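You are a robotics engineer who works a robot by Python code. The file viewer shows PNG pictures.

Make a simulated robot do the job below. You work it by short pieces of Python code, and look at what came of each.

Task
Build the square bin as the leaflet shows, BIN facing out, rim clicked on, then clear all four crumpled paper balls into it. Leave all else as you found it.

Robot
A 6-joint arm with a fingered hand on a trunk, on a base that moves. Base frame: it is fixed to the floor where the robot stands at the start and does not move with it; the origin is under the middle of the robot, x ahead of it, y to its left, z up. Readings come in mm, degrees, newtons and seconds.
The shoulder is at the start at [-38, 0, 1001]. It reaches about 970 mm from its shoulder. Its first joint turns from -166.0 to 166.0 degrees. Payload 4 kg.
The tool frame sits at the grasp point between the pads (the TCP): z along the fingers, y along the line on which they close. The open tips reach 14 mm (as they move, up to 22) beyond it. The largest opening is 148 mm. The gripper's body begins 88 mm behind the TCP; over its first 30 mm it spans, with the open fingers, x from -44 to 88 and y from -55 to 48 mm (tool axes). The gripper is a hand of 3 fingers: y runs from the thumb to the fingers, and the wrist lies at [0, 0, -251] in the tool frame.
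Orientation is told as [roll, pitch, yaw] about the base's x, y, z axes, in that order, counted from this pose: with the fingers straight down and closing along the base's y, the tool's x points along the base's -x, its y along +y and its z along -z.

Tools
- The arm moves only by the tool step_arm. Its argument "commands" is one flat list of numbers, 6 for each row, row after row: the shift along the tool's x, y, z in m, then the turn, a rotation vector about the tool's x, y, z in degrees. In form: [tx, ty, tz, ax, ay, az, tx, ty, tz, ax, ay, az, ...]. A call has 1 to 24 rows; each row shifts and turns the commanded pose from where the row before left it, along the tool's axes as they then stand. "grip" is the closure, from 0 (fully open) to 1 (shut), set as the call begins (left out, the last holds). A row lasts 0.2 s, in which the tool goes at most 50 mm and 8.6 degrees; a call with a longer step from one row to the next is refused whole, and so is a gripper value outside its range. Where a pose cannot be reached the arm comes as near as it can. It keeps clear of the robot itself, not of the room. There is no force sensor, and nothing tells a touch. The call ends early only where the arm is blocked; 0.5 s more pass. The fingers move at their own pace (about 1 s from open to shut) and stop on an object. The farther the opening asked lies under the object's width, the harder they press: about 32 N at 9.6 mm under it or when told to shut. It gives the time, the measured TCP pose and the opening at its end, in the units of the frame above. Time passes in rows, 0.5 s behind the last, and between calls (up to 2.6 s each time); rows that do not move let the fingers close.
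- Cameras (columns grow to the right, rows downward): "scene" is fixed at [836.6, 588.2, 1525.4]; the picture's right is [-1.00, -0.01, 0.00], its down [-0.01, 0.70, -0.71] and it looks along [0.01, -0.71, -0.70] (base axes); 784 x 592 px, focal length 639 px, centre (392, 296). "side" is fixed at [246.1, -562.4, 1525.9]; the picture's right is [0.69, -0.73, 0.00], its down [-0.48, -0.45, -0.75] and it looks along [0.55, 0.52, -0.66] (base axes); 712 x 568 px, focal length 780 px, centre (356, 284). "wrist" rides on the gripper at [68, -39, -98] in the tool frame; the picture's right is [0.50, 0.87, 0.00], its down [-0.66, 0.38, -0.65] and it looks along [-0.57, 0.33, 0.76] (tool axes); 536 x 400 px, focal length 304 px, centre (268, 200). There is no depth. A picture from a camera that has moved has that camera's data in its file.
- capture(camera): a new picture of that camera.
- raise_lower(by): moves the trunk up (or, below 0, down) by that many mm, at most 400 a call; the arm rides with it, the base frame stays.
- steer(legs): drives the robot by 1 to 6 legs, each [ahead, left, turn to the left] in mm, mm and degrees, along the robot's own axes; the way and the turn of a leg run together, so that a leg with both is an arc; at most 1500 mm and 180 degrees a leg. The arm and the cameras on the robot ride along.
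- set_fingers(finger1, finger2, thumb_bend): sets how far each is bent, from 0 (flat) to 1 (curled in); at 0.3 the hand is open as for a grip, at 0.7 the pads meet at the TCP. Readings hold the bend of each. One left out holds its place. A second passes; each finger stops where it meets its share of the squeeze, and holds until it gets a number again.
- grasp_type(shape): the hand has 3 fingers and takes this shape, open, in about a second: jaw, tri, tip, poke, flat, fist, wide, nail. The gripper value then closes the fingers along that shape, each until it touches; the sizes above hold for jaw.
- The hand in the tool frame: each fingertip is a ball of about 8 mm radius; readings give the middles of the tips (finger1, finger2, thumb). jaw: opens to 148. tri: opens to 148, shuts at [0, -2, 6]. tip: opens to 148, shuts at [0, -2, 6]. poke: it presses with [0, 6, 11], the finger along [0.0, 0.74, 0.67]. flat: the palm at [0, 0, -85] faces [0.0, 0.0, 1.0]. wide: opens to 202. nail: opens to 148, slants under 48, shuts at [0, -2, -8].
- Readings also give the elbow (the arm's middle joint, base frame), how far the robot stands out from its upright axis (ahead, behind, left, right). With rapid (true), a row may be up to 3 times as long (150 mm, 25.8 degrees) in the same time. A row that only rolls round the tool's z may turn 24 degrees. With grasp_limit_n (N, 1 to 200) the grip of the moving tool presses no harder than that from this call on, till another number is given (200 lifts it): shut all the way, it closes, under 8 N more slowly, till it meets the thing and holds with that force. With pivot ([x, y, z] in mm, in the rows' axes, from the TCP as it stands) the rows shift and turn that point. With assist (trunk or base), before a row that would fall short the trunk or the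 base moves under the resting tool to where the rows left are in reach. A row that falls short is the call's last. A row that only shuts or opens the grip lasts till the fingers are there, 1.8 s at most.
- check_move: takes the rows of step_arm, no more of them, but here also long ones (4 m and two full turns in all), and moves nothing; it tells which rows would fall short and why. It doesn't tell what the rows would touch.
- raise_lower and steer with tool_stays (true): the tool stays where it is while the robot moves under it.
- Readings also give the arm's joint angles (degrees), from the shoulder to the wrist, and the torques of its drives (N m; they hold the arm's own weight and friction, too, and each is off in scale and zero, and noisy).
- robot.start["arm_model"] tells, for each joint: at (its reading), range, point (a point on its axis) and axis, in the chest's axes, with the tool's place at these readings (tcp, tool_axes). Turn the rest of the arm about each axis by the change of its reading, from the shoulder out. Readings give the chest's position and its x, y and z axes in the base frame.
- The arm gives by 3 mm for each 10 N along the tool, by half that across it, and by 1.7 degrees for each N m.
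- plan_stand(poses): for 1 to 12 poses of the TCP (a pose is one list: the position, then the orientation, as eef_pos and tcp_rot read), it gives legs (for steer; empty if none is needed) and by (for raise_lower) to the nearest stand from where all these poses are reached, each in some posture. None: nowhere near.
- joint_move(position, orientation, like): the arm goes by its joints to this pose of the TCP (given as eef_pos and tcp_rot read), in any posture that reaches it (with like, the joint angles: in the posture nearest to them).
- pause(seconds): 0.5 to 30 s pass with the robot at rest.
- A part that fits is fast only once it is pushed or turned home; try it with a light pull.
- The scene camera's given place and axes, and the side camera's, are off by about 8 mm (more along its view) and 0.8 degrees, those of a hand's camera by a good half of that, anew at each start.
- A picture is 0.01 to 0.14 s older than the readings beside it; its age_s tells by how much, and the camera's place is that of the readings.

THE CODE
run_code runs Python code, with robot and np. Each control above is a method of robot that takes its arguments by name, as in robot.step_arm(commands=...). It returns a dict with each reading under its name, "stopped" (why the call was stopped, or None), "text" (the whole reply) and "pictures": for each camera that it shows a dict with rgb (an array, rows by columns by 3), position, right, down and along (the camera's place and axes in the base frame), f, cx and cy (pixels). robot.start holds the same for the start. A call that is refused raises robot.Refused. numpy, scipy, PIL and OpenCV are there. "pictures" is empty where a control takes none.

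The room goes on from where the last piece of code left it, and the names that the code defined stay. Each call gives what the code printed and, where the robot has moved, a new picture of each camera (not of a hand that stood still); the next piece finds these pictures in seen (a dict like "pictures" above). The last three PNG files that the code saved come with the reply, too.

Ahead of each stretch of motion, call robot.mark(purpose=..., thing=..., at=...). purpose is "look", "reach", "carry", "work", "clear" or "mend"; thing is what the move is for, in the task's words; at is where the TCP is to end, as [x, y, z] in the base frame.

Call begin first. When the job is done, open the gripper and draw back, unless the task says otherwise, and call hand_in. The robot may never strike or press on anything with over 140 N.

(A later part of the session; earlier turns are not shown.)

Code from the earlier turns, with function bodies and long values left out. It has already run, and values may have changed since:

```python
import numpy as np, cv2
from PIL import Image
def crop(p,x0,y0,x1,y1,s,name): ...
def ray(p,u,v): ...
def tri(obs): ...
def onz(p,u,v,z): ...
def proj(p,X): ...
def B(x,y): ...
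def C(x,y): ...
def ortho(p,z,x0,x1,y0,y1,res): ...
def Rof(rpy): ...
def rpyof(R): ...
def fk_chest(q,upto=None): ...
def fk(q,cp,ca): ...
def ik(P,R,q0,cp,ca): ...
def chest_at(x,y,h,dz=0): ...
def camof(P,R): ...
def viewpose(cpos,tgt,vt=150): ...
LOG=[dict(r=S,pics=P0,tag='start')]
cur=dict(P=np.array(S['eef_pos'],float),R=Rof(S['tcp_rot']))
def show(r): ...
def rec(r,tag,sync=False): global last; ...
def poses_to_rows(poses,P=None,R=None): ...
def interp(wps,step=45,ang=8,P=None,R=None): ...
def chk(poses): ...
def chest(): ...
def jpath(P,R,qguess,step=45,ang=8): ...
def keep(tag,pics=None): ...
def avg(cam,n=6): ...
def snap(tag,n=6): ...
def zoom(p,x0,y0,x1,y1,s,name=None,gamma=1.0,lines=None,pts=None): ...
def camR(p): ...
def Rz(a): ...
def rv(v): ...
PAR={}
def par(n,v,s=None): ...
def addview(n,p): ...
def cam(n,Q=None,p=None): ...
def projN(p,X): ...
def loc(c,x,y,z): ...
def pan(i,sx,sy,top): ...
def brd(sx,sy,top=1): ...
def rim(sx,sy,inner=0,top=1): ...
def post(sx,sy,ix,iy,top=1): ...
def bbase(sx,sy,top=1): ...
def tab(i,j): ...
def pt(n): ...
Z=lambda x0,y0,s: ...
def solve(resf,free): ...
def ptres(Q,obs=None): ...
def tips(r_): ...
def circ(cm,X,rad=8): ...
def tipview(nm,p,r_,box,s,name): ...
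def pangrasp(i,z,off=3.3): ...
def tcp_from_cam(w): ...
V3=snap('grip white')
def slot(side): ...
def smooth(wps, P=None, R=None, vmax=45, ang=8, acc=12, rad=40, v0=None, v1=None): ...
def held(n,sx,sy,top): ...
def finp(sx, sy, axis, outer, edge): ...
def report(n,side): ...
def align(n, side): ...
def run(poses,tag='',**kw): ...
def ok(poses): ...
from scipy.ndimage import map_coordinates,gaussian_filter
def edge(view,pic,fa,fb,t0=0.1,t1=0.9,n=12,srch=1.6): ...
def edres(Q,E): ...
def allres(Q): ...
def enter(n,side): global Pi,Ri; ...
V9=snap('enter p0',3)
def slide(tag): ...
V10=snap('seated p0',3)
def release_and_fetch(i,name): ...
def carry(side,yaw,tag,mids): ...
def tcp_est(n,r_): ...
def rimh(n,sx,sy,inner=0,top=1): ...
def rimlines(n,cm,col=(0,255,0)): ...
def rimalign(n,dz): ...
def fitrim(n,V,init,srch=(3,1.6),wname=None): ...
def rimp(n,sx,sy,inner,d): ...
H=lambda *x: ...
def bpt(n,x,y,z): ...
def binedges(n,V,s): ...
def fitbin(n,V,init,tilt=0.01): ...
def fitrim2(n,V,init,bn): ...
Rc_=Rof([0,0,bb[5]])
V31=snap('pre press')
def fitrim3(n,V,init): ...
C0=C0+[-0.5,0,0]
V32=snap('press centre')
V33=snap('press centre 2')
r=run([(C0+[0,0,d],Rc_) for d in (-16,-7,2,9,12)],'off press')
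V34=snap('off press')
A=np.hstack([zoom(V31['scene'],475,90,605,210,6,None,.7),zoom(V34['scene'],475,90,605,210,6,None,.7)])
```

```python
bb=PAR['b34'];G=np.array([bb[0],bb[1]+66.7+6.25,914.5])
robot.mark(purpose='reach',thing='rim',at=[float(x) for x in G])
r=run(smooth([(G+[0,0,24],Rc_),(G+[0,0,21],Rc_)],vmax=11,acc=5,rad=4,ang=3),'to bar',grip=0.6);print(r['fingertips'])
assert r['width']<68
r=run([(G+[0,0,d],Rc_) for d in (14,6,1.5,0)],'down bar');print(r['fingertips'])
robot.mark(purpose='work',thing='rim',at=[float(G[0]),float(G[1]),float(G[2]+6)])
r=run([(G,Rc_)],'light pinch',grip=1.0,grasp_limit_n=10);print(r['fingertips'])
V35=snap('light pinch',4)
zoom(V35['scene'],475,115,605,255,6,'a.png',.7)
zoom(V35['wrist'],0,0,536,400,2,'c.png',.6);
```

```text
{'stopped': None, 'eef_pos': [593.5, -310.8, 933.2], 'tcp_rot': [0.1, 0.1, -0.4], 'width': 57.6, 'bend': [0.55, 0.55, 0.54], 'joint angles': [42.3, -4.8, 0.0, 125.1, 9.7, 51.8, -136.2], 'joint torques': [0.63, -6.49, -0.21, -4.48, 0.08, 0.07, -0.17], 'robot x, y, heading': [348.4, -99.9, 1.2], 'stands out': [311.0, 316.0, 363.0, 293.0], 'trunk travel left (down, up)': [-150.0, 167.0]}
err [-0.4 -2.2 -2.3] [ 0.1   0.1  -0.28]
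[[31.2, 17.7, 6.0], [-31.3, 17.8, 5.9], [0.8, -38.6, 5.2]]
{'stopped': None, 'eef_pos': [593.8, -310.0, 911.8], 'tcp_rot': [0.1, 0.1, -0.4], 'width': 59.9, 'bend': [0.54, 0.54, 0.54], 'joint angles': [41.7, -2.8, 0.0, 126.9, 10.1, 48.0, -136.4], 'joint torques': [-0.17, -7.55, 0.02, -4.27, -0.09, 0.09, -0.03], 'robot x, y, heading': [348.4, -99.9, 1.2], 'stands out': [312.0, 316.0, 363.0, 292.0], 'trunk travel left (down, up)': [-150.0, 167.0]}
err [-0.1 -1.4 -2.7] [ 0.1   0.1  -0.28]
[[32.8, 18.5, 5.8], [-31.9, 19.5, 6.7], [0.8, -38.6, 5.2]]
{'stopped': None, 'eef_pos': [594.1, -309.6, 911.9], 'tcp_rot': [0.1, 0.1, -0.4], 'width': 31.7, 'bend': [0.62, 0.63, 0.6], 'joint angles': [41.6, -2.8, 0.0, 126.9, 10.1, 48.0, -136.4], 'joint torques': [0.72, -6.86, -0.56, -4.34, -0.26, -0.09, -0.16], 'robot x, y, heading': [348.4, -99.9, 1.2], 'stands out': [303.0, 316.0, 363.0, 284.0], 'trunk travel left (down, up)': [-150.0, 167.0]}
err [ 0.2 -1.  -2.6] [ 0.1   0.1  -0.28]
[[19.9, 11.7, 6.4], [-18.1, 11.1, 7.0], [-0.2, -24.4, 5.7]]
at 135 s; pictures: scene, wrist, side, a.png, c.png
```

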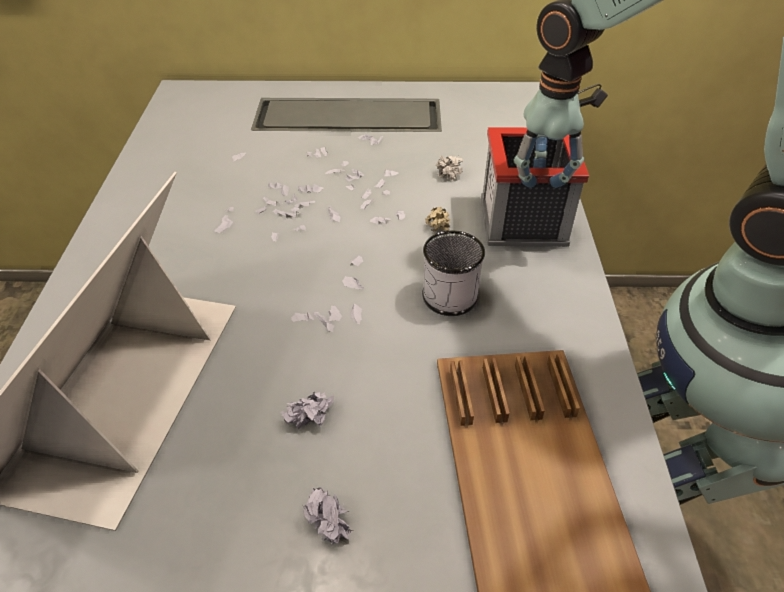

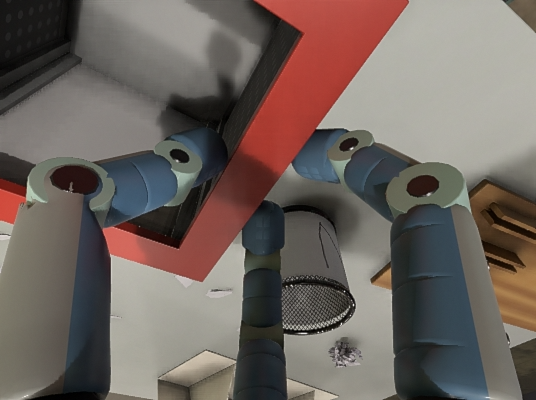

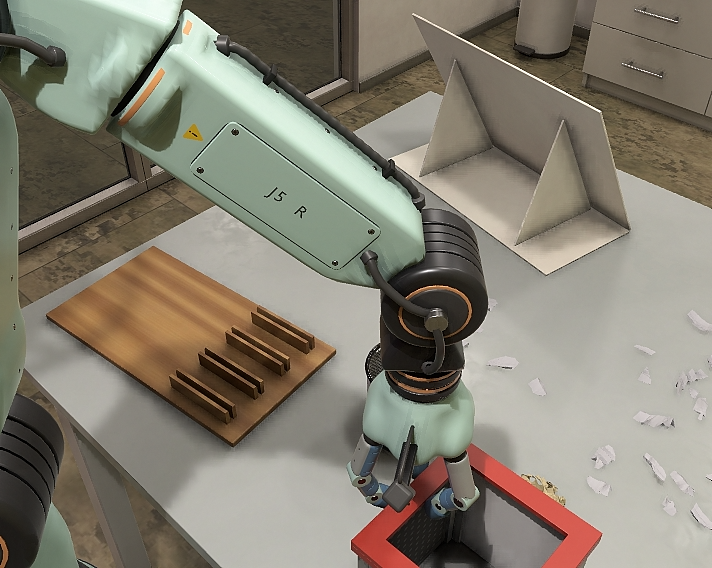

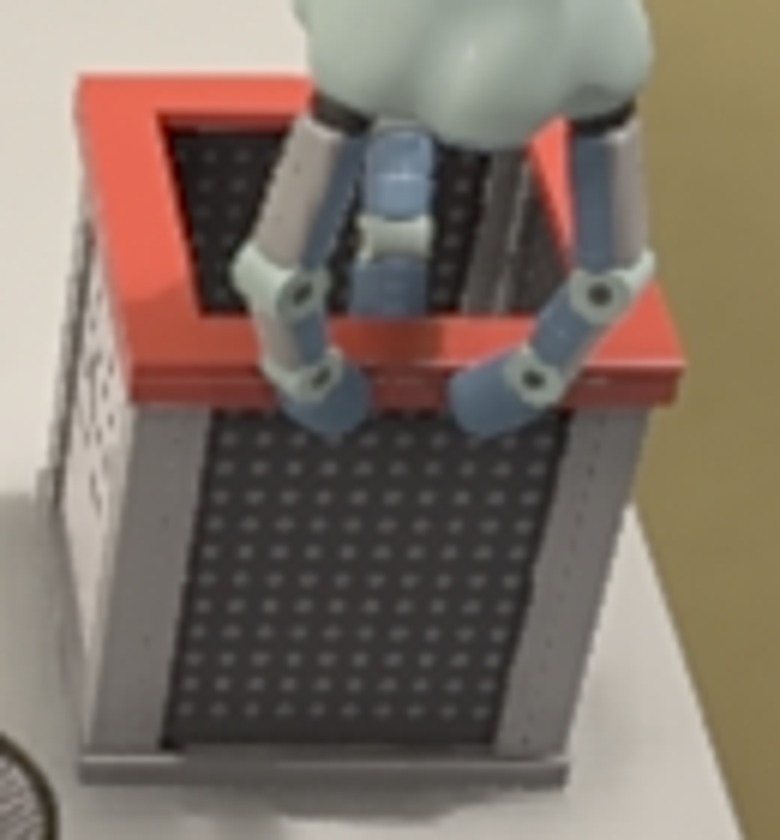

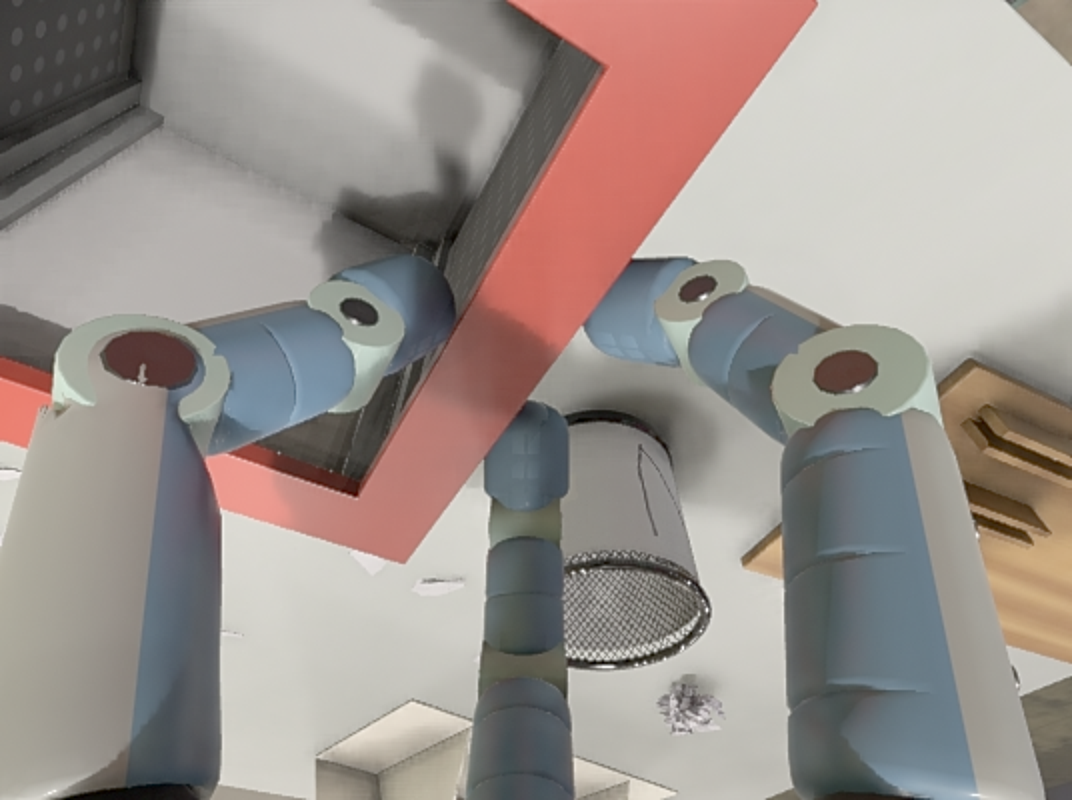

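```python
r=run([(G+[0,-1,2],Rc_),(G+[0,-2.5,4.5],Rc_),(G+[0,-4,7],Rc_)],'pull 3');print(r['fingertips'])
V36=snap('pull 3',6)
A=np.hstack([zoom(V35['scene'],475,115,605,255,6,None,.7),zoom(V36['scene'],475,115,605,255,6,None,.7)]);Image.fromarray(A).save('a.png')
def shift(A,B_,box):
    x0,y0,x1,y1=box;g=lambda p:(lambda a:(a-a.mean())/a.std())(np.asarray(p['rgb']).astype(np.float32).mean(2))
    a,b=g(A),g(B_);best=[]
    Y,X=np.mgrid[y0:y1,x0:x1].astype(float);t=a[y0:y1,x0:x1];t=(t-t.mean())/t.std()
    for dy in np.arange(-5.5,2,.1):
        for dx in np.arange(-1.5,1.6,.25):
            s=map_coordinates(b,[Y+dy,X+dx],order=1);best.append((((s-s.mean())/s.std()*t).mean(),round(dx,2),round(dy,2)))
    return max(best)
print('rim near-left corner',shift(V35['scene'],V36['scene'],(494,168,516,183)))
print('base front',shift(V35['scene'],V36['scene'],(487,236,565,246)))
print('rim far',shift(V35['scene'],V36['scene'],(485,123,520,139)))
```

```text
{'stopped': None, 'eef_pos': [593.8, -311.7, 917.9], 'tcp_rot': [0.3, 0.1, -0.3], 'width': 26.1, 'bend': [0.61, 0.64, 0.6], 'joint angles': [42.2, -3.1, 0.0, 126.0, 10.2, 49.3, -136.9], 'joint torques': [1.64, -7.91, -0.16, -4.53, -1.03, -0.61, -0.12], 'robot x, y, heading': [348.4, -99.9, 1.2], 'stands out': [303.0, 315.0, 363.0, 288.0], 'trunk travel left (down, up)': [-150.0, 167.0]}
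err [-0.1  0.9 -3.6] [ 0.3   0.1  -0.18]
[[21.1, 12.2, 6.3], [-12.3, 10.4, 9.1], [-0.2, -24.4, 5.7]]
rim near-left corner (np.float32(0.98946995), np.float64(0.0), np.float64(-1.3))
base front (np.float32(0.8768126), np.float64(-0.25), np.float64(-0.6))
rim far (np.float32(0.9974731), np.float64(0.0), np.float64(-0.3))
at 136 s; pictures: scene, wrist, side, a.png
```

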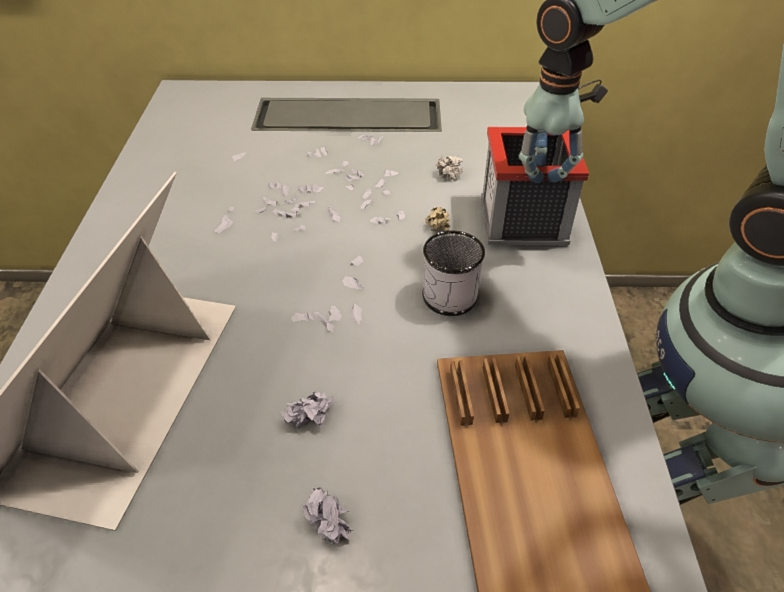

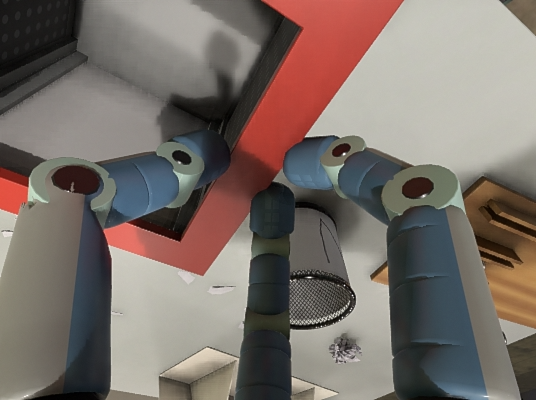

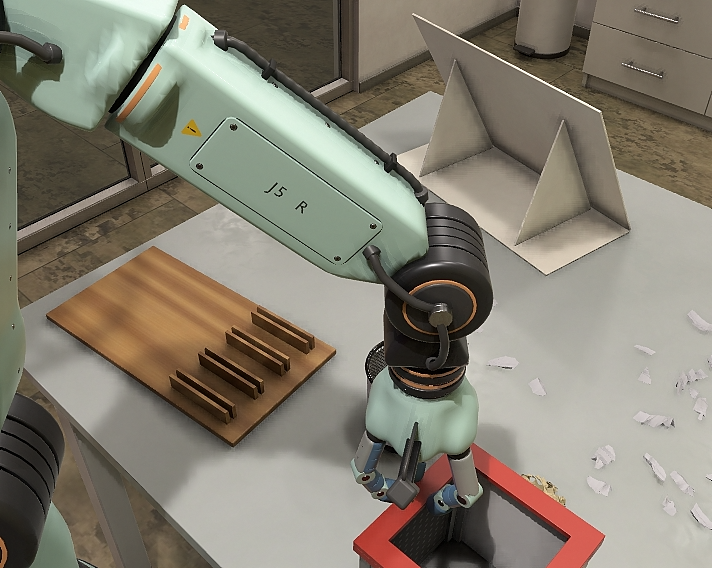

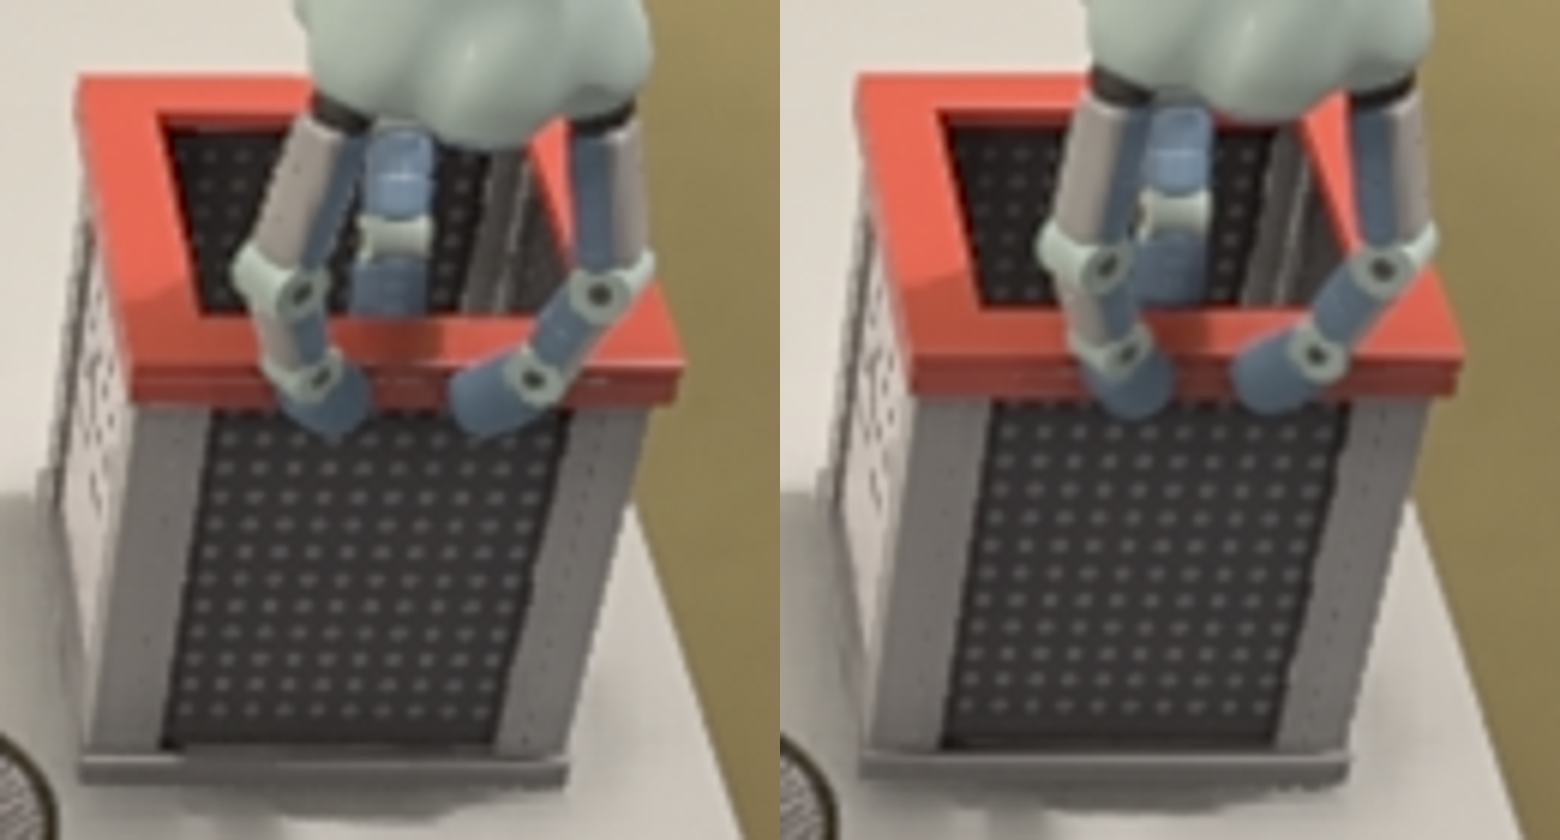

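```python
robot.mark(purpose='clear',thing='rim',at=[float(G[0]),float(G[1]-2),float(G[2]+4)])
r=run([(G+[0,-3,5.5],Rc_),(G+[0,-2,4],Rc_)],'set back')
r=run([(G+[0,-2,4],Rc_)],'let go rim',grip=0.6);print(r['fingertips'])
V37=snap('let go rim',6)
print('rim near-left corner',shift(V35['scene'],V37['scene'],(494,168,516,183)),'base front',shift(V35['scene'],V37['scene'],(487,236,565,246)))
cs,cd=cam('scene'),cam('side')
BALL={'A':tri([(cs,307,409),(cd,373,249),(cam('wrist',p=V3['wrist']),468,192)]),'B':tri([(cs,327,515),(cd,286,218),(cam('w20'),161,364)]),'C':tri([(cs,438,218),(cd,541,498),(cam('w6'),375,130)]),'D':tri([(cs,449,168),(cam('w8'),146,92),(cam('w1'),108,290)])}
print(BALL)
def orth(cm,c,z=772,h=60,res=.4):
    im=ortho(cm,z,c[0]-h,c[0]+h,c[1]-h,c[1]+h,res);im=(255*(im/255.)**.8).astype(np.uint8).copy()
    n=im.shape[0]
    for k in range(-2,3):
        q=int(n/2+k*20/res);cv2.line(im,(q,0),(q,n),(0,160,0),1);cv2.line(im,(0,q),(n,q),(0,160,0),1)
    return im
W_=lambda V:cam('wrist',p=V['wrist'])
rows=[]
for k,vs in {'A':[cs,cd,W_(V3),cam('w14')],'B':[cs,cd,cam('w20'),cam('w17')],'C':[cs,cd,cam('w6'),cam('w14')],'D':[cs,cam('w8'),W_(V9),W_(V10)]}.items():
    rows.append(np.hstack([orth(v,BALL[k][0]) for v in vs]))
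Image.fromarray(np.vstack(rows)).save('a.png')
```

```text
{'stopped': None, 'eef_pos': [593.6, -311.4, 916.0], 'tcp_rot': [0.2, 0.1, -0.4], 'width': 23.3, 'bend': [0.69, 0.7, 0.61], 'joint angles': [41.9, -3.1, 0.0, 126.4, 10.1, 48.8, -136.4], 'joint torques': [1.36, -7.18, -0.12, -4.64, -1.05, -0.63, -0.17], 'robot x, y, heading': [348.4, -99.9, 1.2], 'stands out': [303.0, 316.0, 363.0, 284.0], 'trunk travel left (down, up)': [-150.0, 167.0]}
err [-0.3 -0.8 -2.5] [ 0.2   0.1  -0.28]
{'stopped': None, 'eef_pos': [594.1, -311.3, 914.3], 'tcp_rot': [0.2, 0.1, -0.4], 'width': 59.0, 'bend': [0.54, 0.54, 0.54], 'joint angles': [41.9, -3.0, 0.0, 126.4, 10.0, 48.8, -136.5], 'joint torques': [0.17, -7.24, -0.06, -4.18, -0.04, 0.02, -0.11], 'robot x, y, heading': [348.4, -99.9, 1.2], 'stands out': [312.0, 316.0, 363.0, 294.0], 'trunk travel left (down, up)': [-150.0, 167.0]}
err [ 0.2 -0.7 -4.2] [ 0.2   0.1  -0.28]
[[31.9, 19.8, 6.0], [-33.4, 19.4, 6.4], [0.0, -37.9, 5.6]]
rim near-left corner (np.float32(0.86054444), np.float64(-1.25), np.float64(0.2)) base front (np.float32(0.9942893), np.float64(0.0), np.float64(-0.0))
{'A': (array([963.6,  70.4, 767.3]), [3.0, 2.4, 2.1]), 'B': (array([924.9, 228.5, 768.8]), [0.5, 0.7, 0.9]), 'C': (array([ 759.2, -364. ,  771.6]), [1.9, 1.0, 1.9]), 'D': (array([ 727.7, -539.2,  769.5]), [1.8, 2.1, 1.9])}
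at 138 s; pictures: scene, wrist, side, a.png
```

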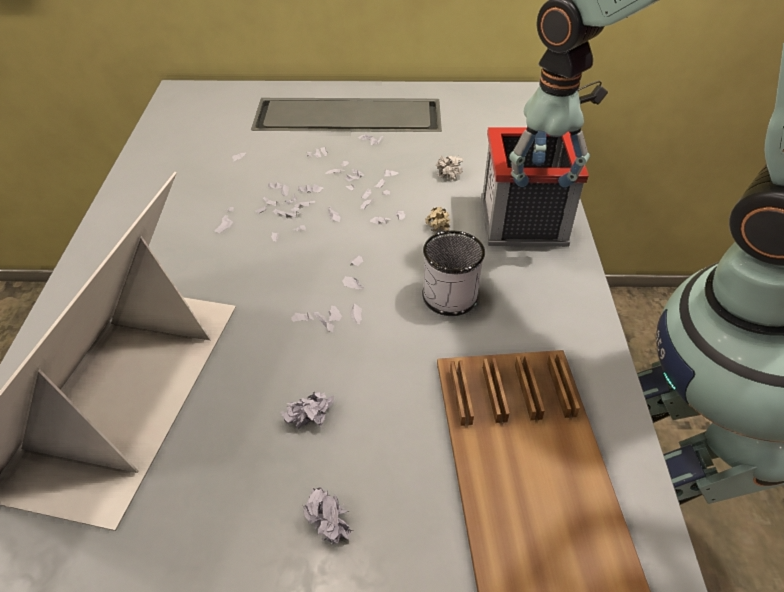

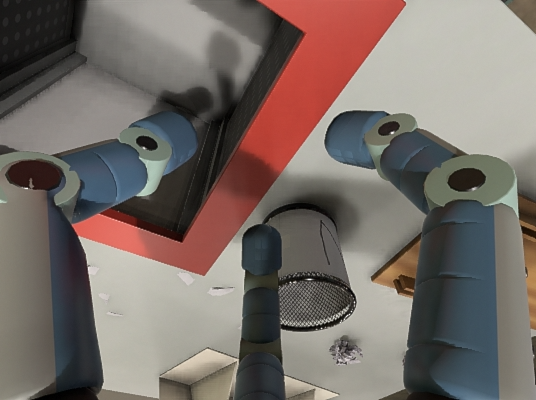

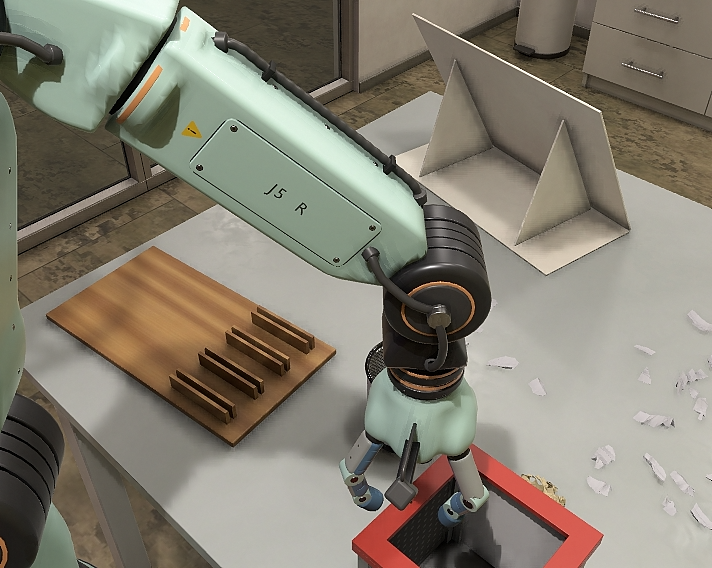

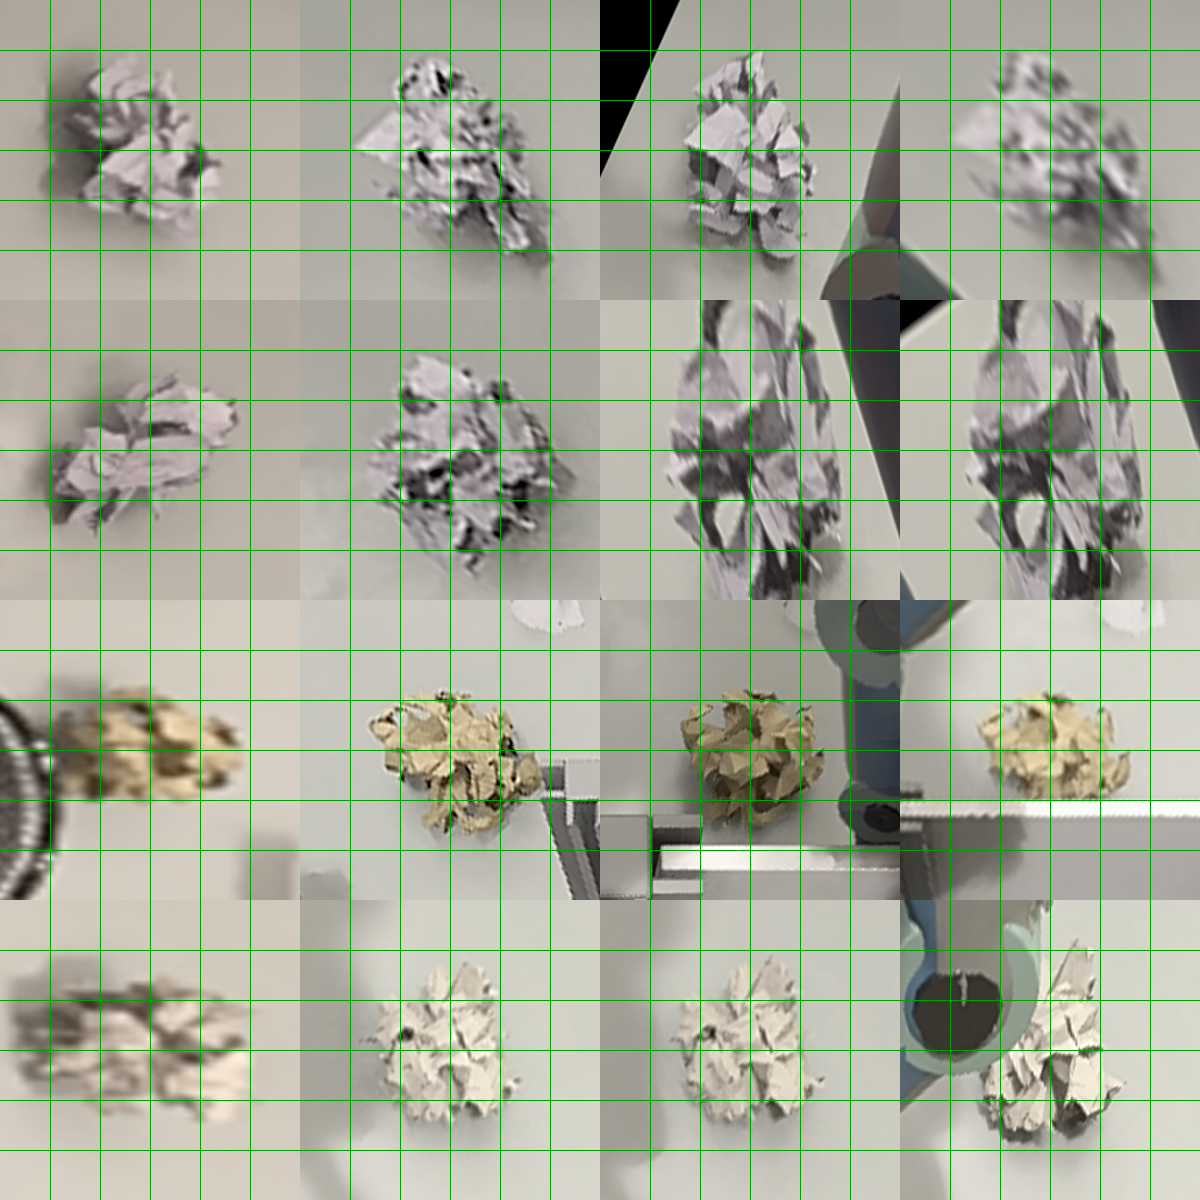

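```python
V=snap('r40',6)
Image.fromarray(np.asarray(V['scene']['rgb']).astype(np.uint8)).save('a.png')
Image.fromarray(np.asarray(V['side']['rgb']).astype(np.uint8)).save('b.png')
Image.fromarray(np.asarray(V['wrist']['rgb']).astype(np.uint8)).save('c.png')
for k in BALL:
    print(k,[np.round(proj(cam(c),BALL[k][0]),1) for c in ('scene','side')])
```

```text
A [array([308.8, 409.9]), array([374.6, 249.2])]
B [array([327.1, 514.5]), array([286.3, 217.6])]
C [array([438.5, 218.9]), array([540.9, 497. ])]
D [array([449.8, 167.7]), array([675.6, 624.9])]
at 138 s; pictures: a.png, b.png, c.png
```

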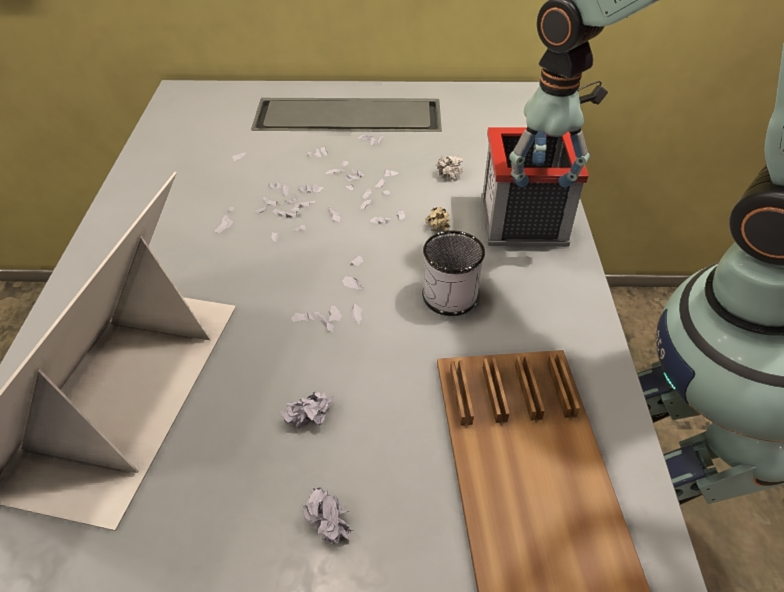

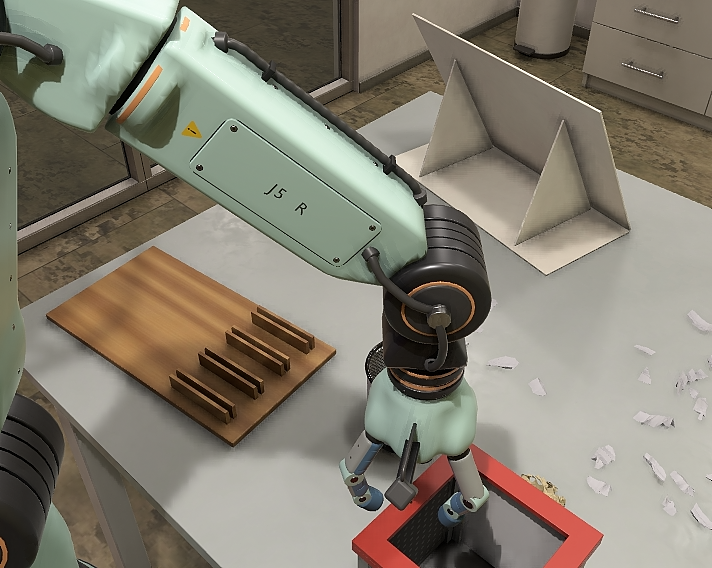

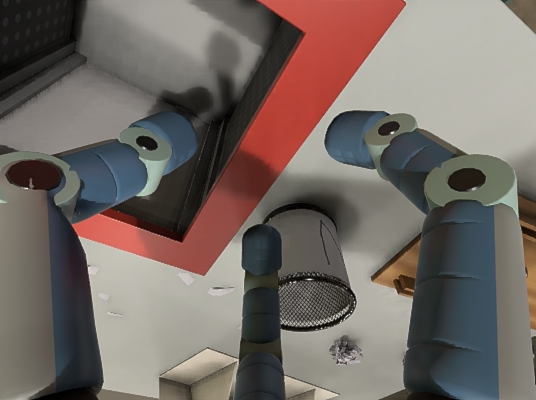

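```python
def handpts(w):
    r=w/2+8;out=[]
    for d in [(0,-1),(.866,.5),(-.866,.5)]:
        ch=[(r,6,9),(r+16,-10,12),(r+28,-35,14),(40,-95,14)]
        for a,b in zip(ch[:-1],ch[1:]):
            for t in np.linspace(0,1,5):
                q=np.array(a)*(1-t)+np.array(b)*t;out.append([d[0]*q[0],d[1]*q[0],q[1],q[2]])
    for z in np.linspace(-130,-250,7): out.append([0,0,z,52])
    out.append([72,-41,-102,25]);out.append([55,-32,-140,15])
    return np.array(out)
def dbox(p,lo,hi): return np.linalg.norm(np.maximum(np.maximum(np.array(lo)-p,p-np.array(hi)),0),axis=1)
def dcyl(p,c,r,top): return np.hypot(np.maximum(np.linalg.norm(p[:,:2]-c,axis=1)-r,0),np.maximum(p[:,2]-top,0))
BC=np.array([593.8,-381.6])
def clr(poses,w,ball=0):
    H=handpts(w)
    if ball: H=np.vstack([H,[0,0,0,ball]])
    res={}
    ps=[(cur['P'],cur['R'])]+list(poses)
    for i,(P,R) in enumerate(ps):
        p=P+H[:,:3]@R.T-[0,0,2]
        bars=[([BC[0]-77.4,BC[1]-77.4,750],[BC[0]+77.4,BC[1]-56,911.4]),([BC[0]-77.4,BC[1]+56,750],[BC[0]+77.4,BC[1]+77.4,911.4]),([BC[0]-77.4,BC[1]-77.4,750],[BC[0]-56,BC[1]+77.4,911.4]),([BC[0]+56,BC[1]-77.4,750],[BC[0]+77.4,BC[1]+77.4,911.4])]
        res.setdefault('bin',[]).append(int(min((dbox(p,*b)-H[:,3]).min() for b in bars)))
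        res.setdefault('cup',[]).append(int((dcyl(p,np.array([752,-165]),52,868)-H[:,3]).min()))
        res.setdefault('leaf',[]).append(int((dbox(p,[1105,-200,750],[1400,400,1020])-H[:,3]).min()))
    return res
# tip heights against width, from the log
seenw={}
for l in LOG:
    r=l['r']
    if r.get('shape')=='jaw' and 'fingertips' in r: seenw[round(r['width'])]=np.array(r['fingertips'])[:,2].round(1)
print(sorted(seenw.items(),key=lambda a:a[0]))
R0=Rof([0,0,0])
ps=smooth([([594,-311,962],R0),([728,-540,962],R0),([728,-540,860],R0)],rad=25)
print(len(ps),ok(ps));print(clr(ps,100))
for P,R in ps: print(P.round(0))
print(clr([(np.array([728,-540,z]),R0) for z in (850,830,810,790,775)],100))
zoom(V['scene'],400,130,520,250,7,'a.png')
```

```text
[(2, array([4.4, 4.9, 5.2])), (4, array([4.4, 4.8, 4.8])), (5, array([5.6, 4.7, 4.9])), (23, array([1.8, 6.7, 5.1])), (24, array([6. , 5.7, 6. ])), (25, array([-1.4, -0.7,  4.1])), (26, array([6.3, 9.1, 5.7])), (28, array([-0.8, -1.1,  4.9])), (29, array([ 0.4, -0.4,  4.9])), (32, array([6.4, 7. , 5.7])), (58, array([6. , 5.9, 5.2])), (59, array([6. , 6.4, 5.6])), (60, array([5.8, 6.7, 5.2])), (68, array([5.9, 6.8, 5.8])), (134, array([5.5, 6.1, 5.8])), (136, array([5.2, 5.6, 5.8])), (138, array([5.2, 5.5, 5.8])), (148, array([5.8, 7. , 5.9]))]
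12 every row is in reach
{'bin': [13, 15, 27, 33, 34, 35, 36, 33, 47, 40, 27, 24, 24], 'cup': [96, 103, 117, 133, 152, 178, 209, 244, 279, 285, 276, 272, 270], 'leaf': [427, 427, 426, 418, 406, 399, 397, 399, 406, 409, 409, 409, 409]}
[ 594. -311.  930.]
[ 596. -314.  951.]
[ 608. -335.  962.]
[ 631. -374.  962.]
[ 653. -412.  962.]
[ 676. -451.  962.]
[ 698. -489.  962.]
[ 720. -526.  960.]
[ 728. -540.  931.]
[ 728. -540.  896.]
[ 728. -540.  872.]
[ 728. -540.  860.]
{'bin': [13, 24, 24, 24, 24, 24], 'cup': [96, 270, 269, 269, 269, 269], 'leaf': [427, 409, 409, 409, 409, 409]}
at 138 s; pictures: scene, wrist, side, a.png
```

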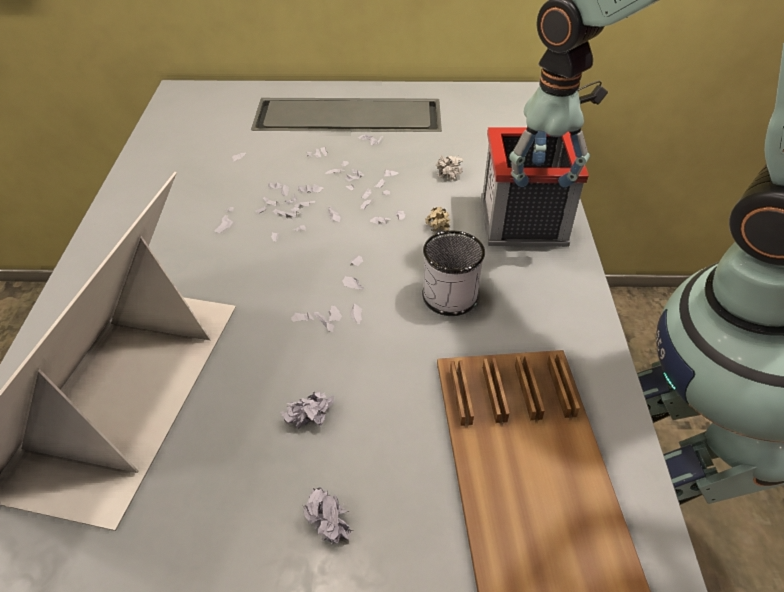

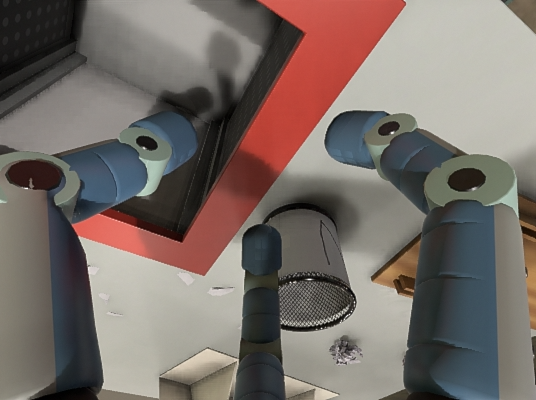

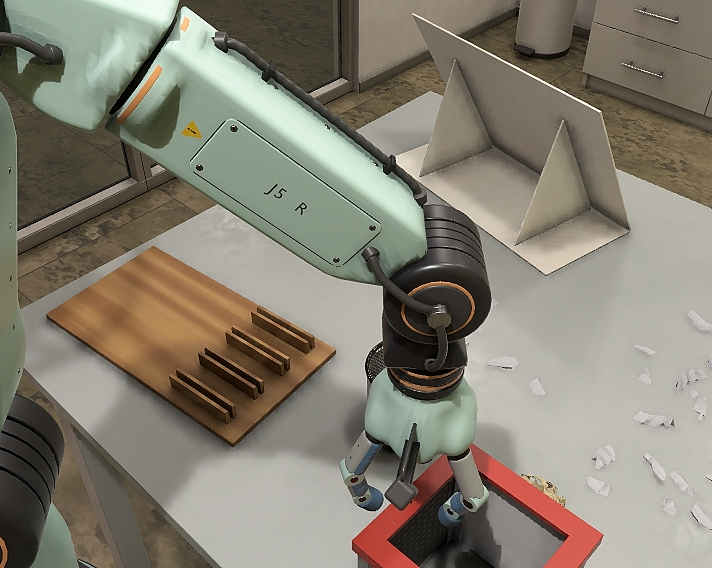

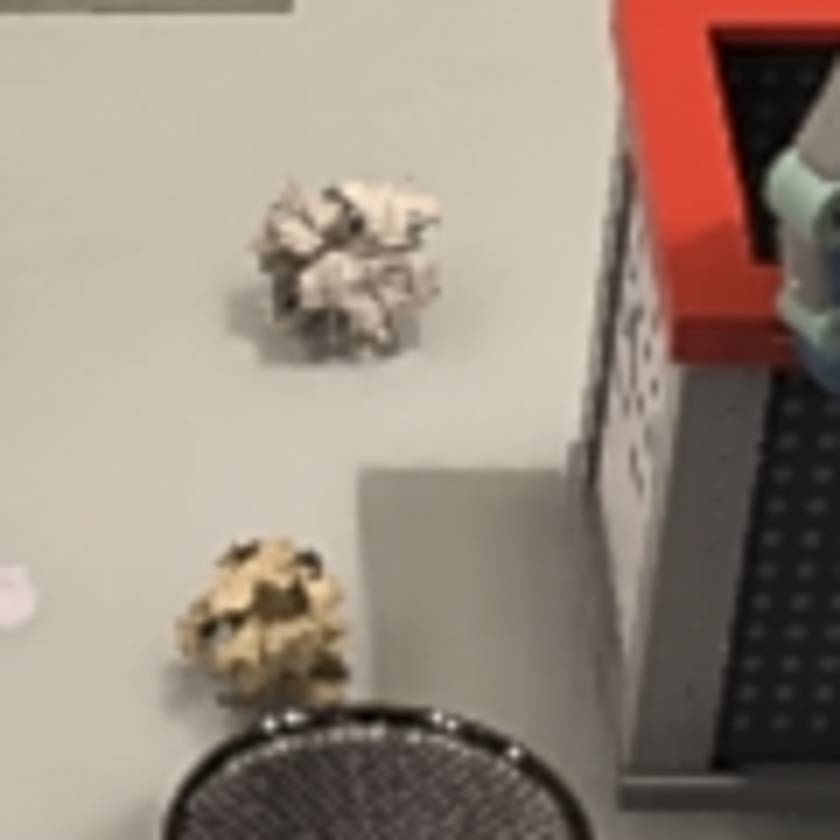

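```python
robot.mark(purpose='reach',thing='crumpled paper ball',at=[728.,-540.,774.])
r=run(ps,'toD',grip=0.33)
V=snap('D0',4)
c=cam('wrist',p=V['wrist'])
zoom(V['wrist'],0,0,536,400,2,'a.png',pts=[proj(c,BALL['D'][0])])
zoom(V['side'],330,400,712,568,3,'b.png')
zoom(V['scene'],400,60,620,260,4,'c.png')
print(proj(c,BALL['D'][0]))
```

```text
{'stopped': None, 'eef_pos': [728.7, -541.5, 856.1], 'tcp_rot': [0.3, 0.1, -0.4], 'width': 97.5, 'bend': [0.43, 0.43, 0.44], 'joint angles': [49.7, 37.1, 0.0, 74.3, 9.8, 61.8, -142.3], 'joint torques': [1.75, -16.23, 0.09, -4.45, -0.07, -0.13, -0.12], 'robot x, y, heading': [348.4, -99.9, 1.2], 'stands out': [449.0, 316.0, 363.0, 533.0], 'trunk travel left (down, up)': [-150.0, 167.0]}
err [ 0.7 -1.5 -3.9] [ 0.3  0.1 -0.4]
[265.68642623 102.12205789]
at 141 s; pictures: scene, wrist, side, a.png, b.png, c.png
```

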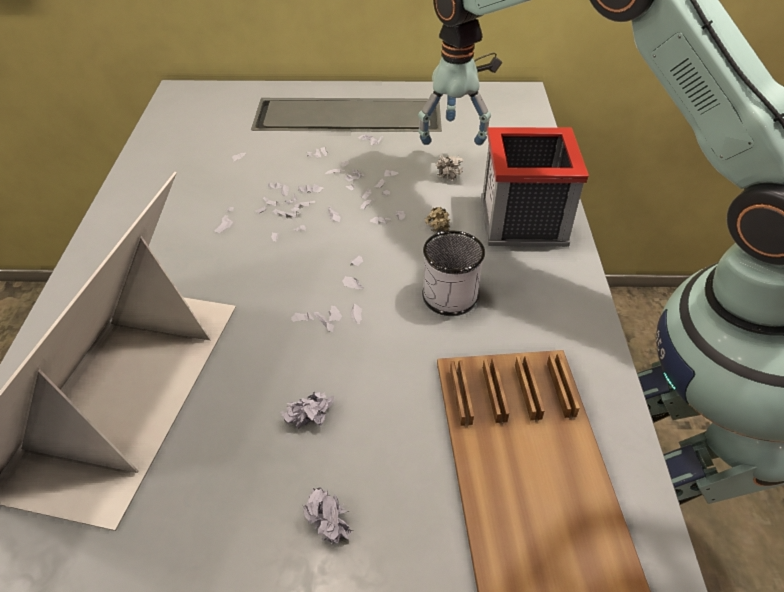

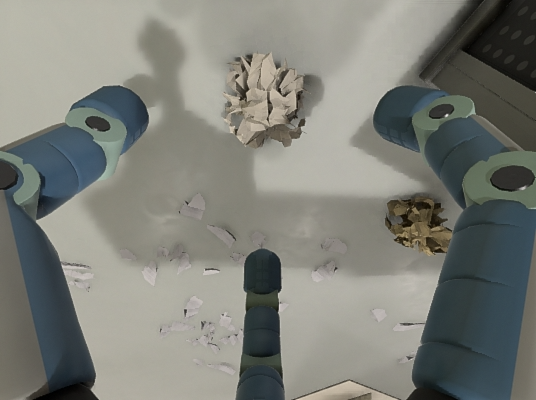

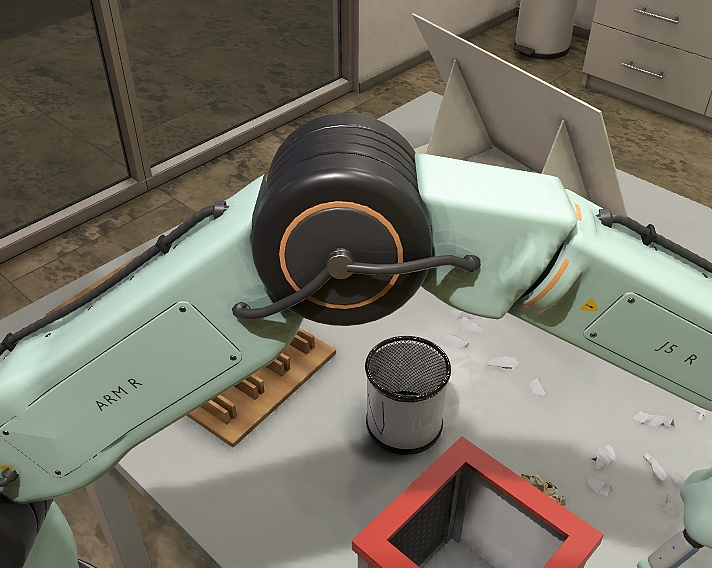

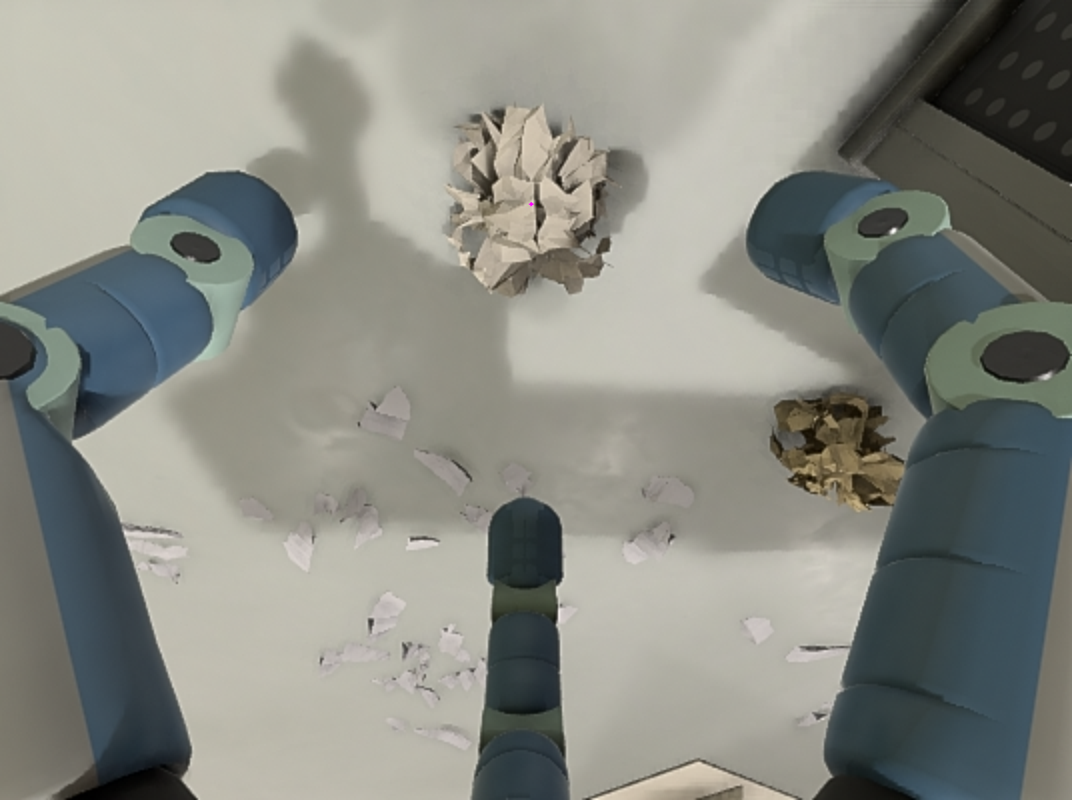

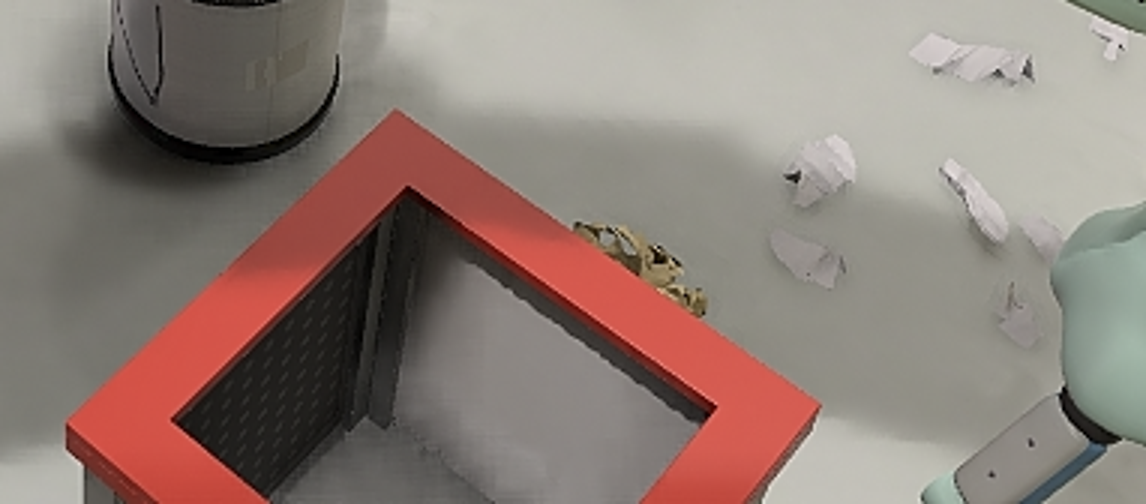

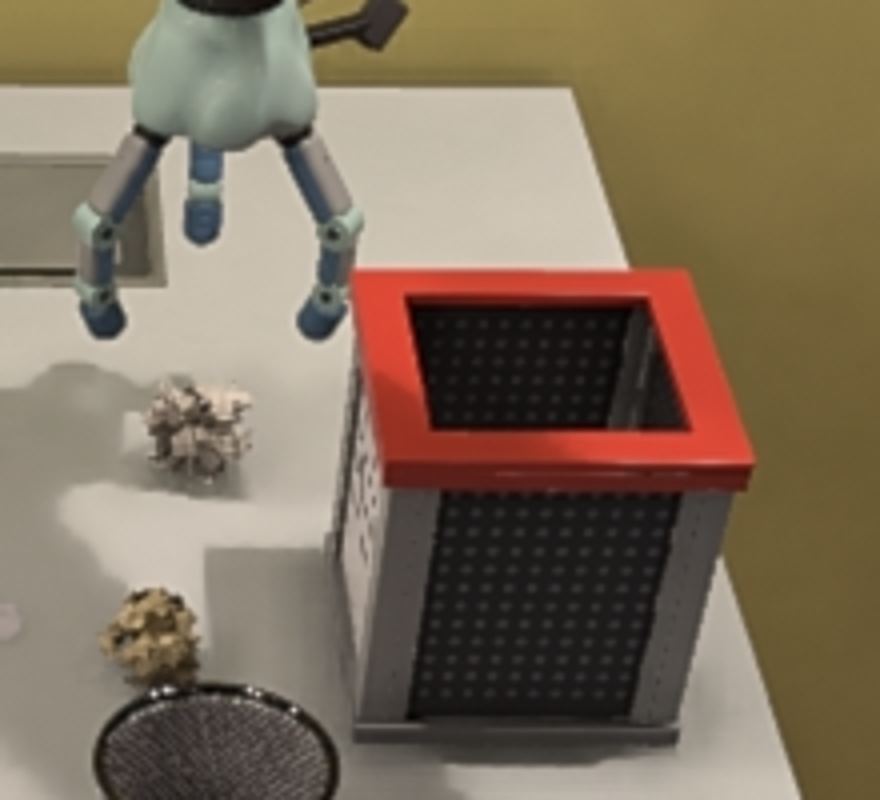

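```python
print(tri([(cam('scene'),449.5,168),(c,264.5,100)]))
print(tri([(cam('scene'),438,219),(c,421,224)]))
print({k:np.round(v,2) for k,v in PAR.items() if k in('b30','r34')})
o=fitrim3('x',V,PAR['r34']);print(o)
```

```text
(array([ 727.8, -540.3,  767.8]), [0.4, 0.4])
(array([ 758.3, -366.3,  768.8]), [1.7, 1.7])
{'b30': array([ 593.74, -381.69,  904.61,    0.  ,   -0.  ,   -0.12]), 'r34': array([ 593.34, -381.78,  911.44,   -0.1 ,   -0.2 ,   -0.22])}
x vs bin [-0.21 -0.76  6.46  0.03 -0.12 -0.26] sd [0.19 0.11 0.11 0.11 0.18 0.11] [12, 12, 12, 2, 12, 12, 12, 12, 12, 12] [0.03, 0.02, -0.01, 0.04, 0.06, -0.17, -0.22, 0.15, 0.11]
None
at 141 s; pictures: none, as the robot has not moved
```

```python
ps=smooth([([727.2,-539,774],R0)],acc=11)
r=run(ps,'downD',grip=0.42)
r=run([(cur['P'].copy(),R0)],'gripD',grip=1.0,grasp_limit_n=8)
print(r['fingertips'],r['width'])
V=snap('D1',2)
zoom(V['wrist'],0,0,536,400,2,'a.png')
zoom(V['scene'],400,90,520,210,6,'b.png')
```

```text
{'stopped': None, 'eef_pos': [727.6, -540.7, 772.1], 'tcp_rot': [0.2, 0.1, -0.4], 'width': 85.5, 'bend': [0.47, 0.47, 0.47], 'joint angles': [48.5, 43.5, 0.0, 77.3, 10.7, 52.3, -143.0], 'joint torques': [1.65, -16.43, -0.6, -4.41, -0.03, -0.12, -0.12], 'robot x, y, heading': [348.4, -99.9, 1.2], 'stands out': [446.0, 316.0, 363.0, 531.0], 'trunk travel left (down, up)': [-150.0, 167.0]}
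err [ 0.4 -1.7 -1.9] [ 0.2  0.1 -0.4]
{'stopped': None, 'eef_pos': [727.6, -540.7, 772.2], 'tcp_rot': [0.2, 0.1, -0.4], 'width': 42.4, 'bend': [0.63, 0.63, 0.59], 'joint angles': [48.5, 43.4, 0.0, 77.3, 10.7, 52.3, -143.0], 'joint torques': [1.65, -16.53, -0.3, -4.62, -0.02, 0.02, -0.13], 'robot x, y, heading': [348.4, -99.9, 1.2], 'stands out': [436.0, 316.0, 363.0, 520.0], 'trunk travel left (down, up)': [-150.0, 167.0]}
err [ 0.4 -1.7 -1.8] [ 0.2  0.1 -0.4]
[[19.6, 12.3, 3.1], [-20.1, 11.2, 2.2], [0.3, -23.9, 3.0]] 42.4
at 144 s; pictures: scene, wrist, side, a.png, b.png
```

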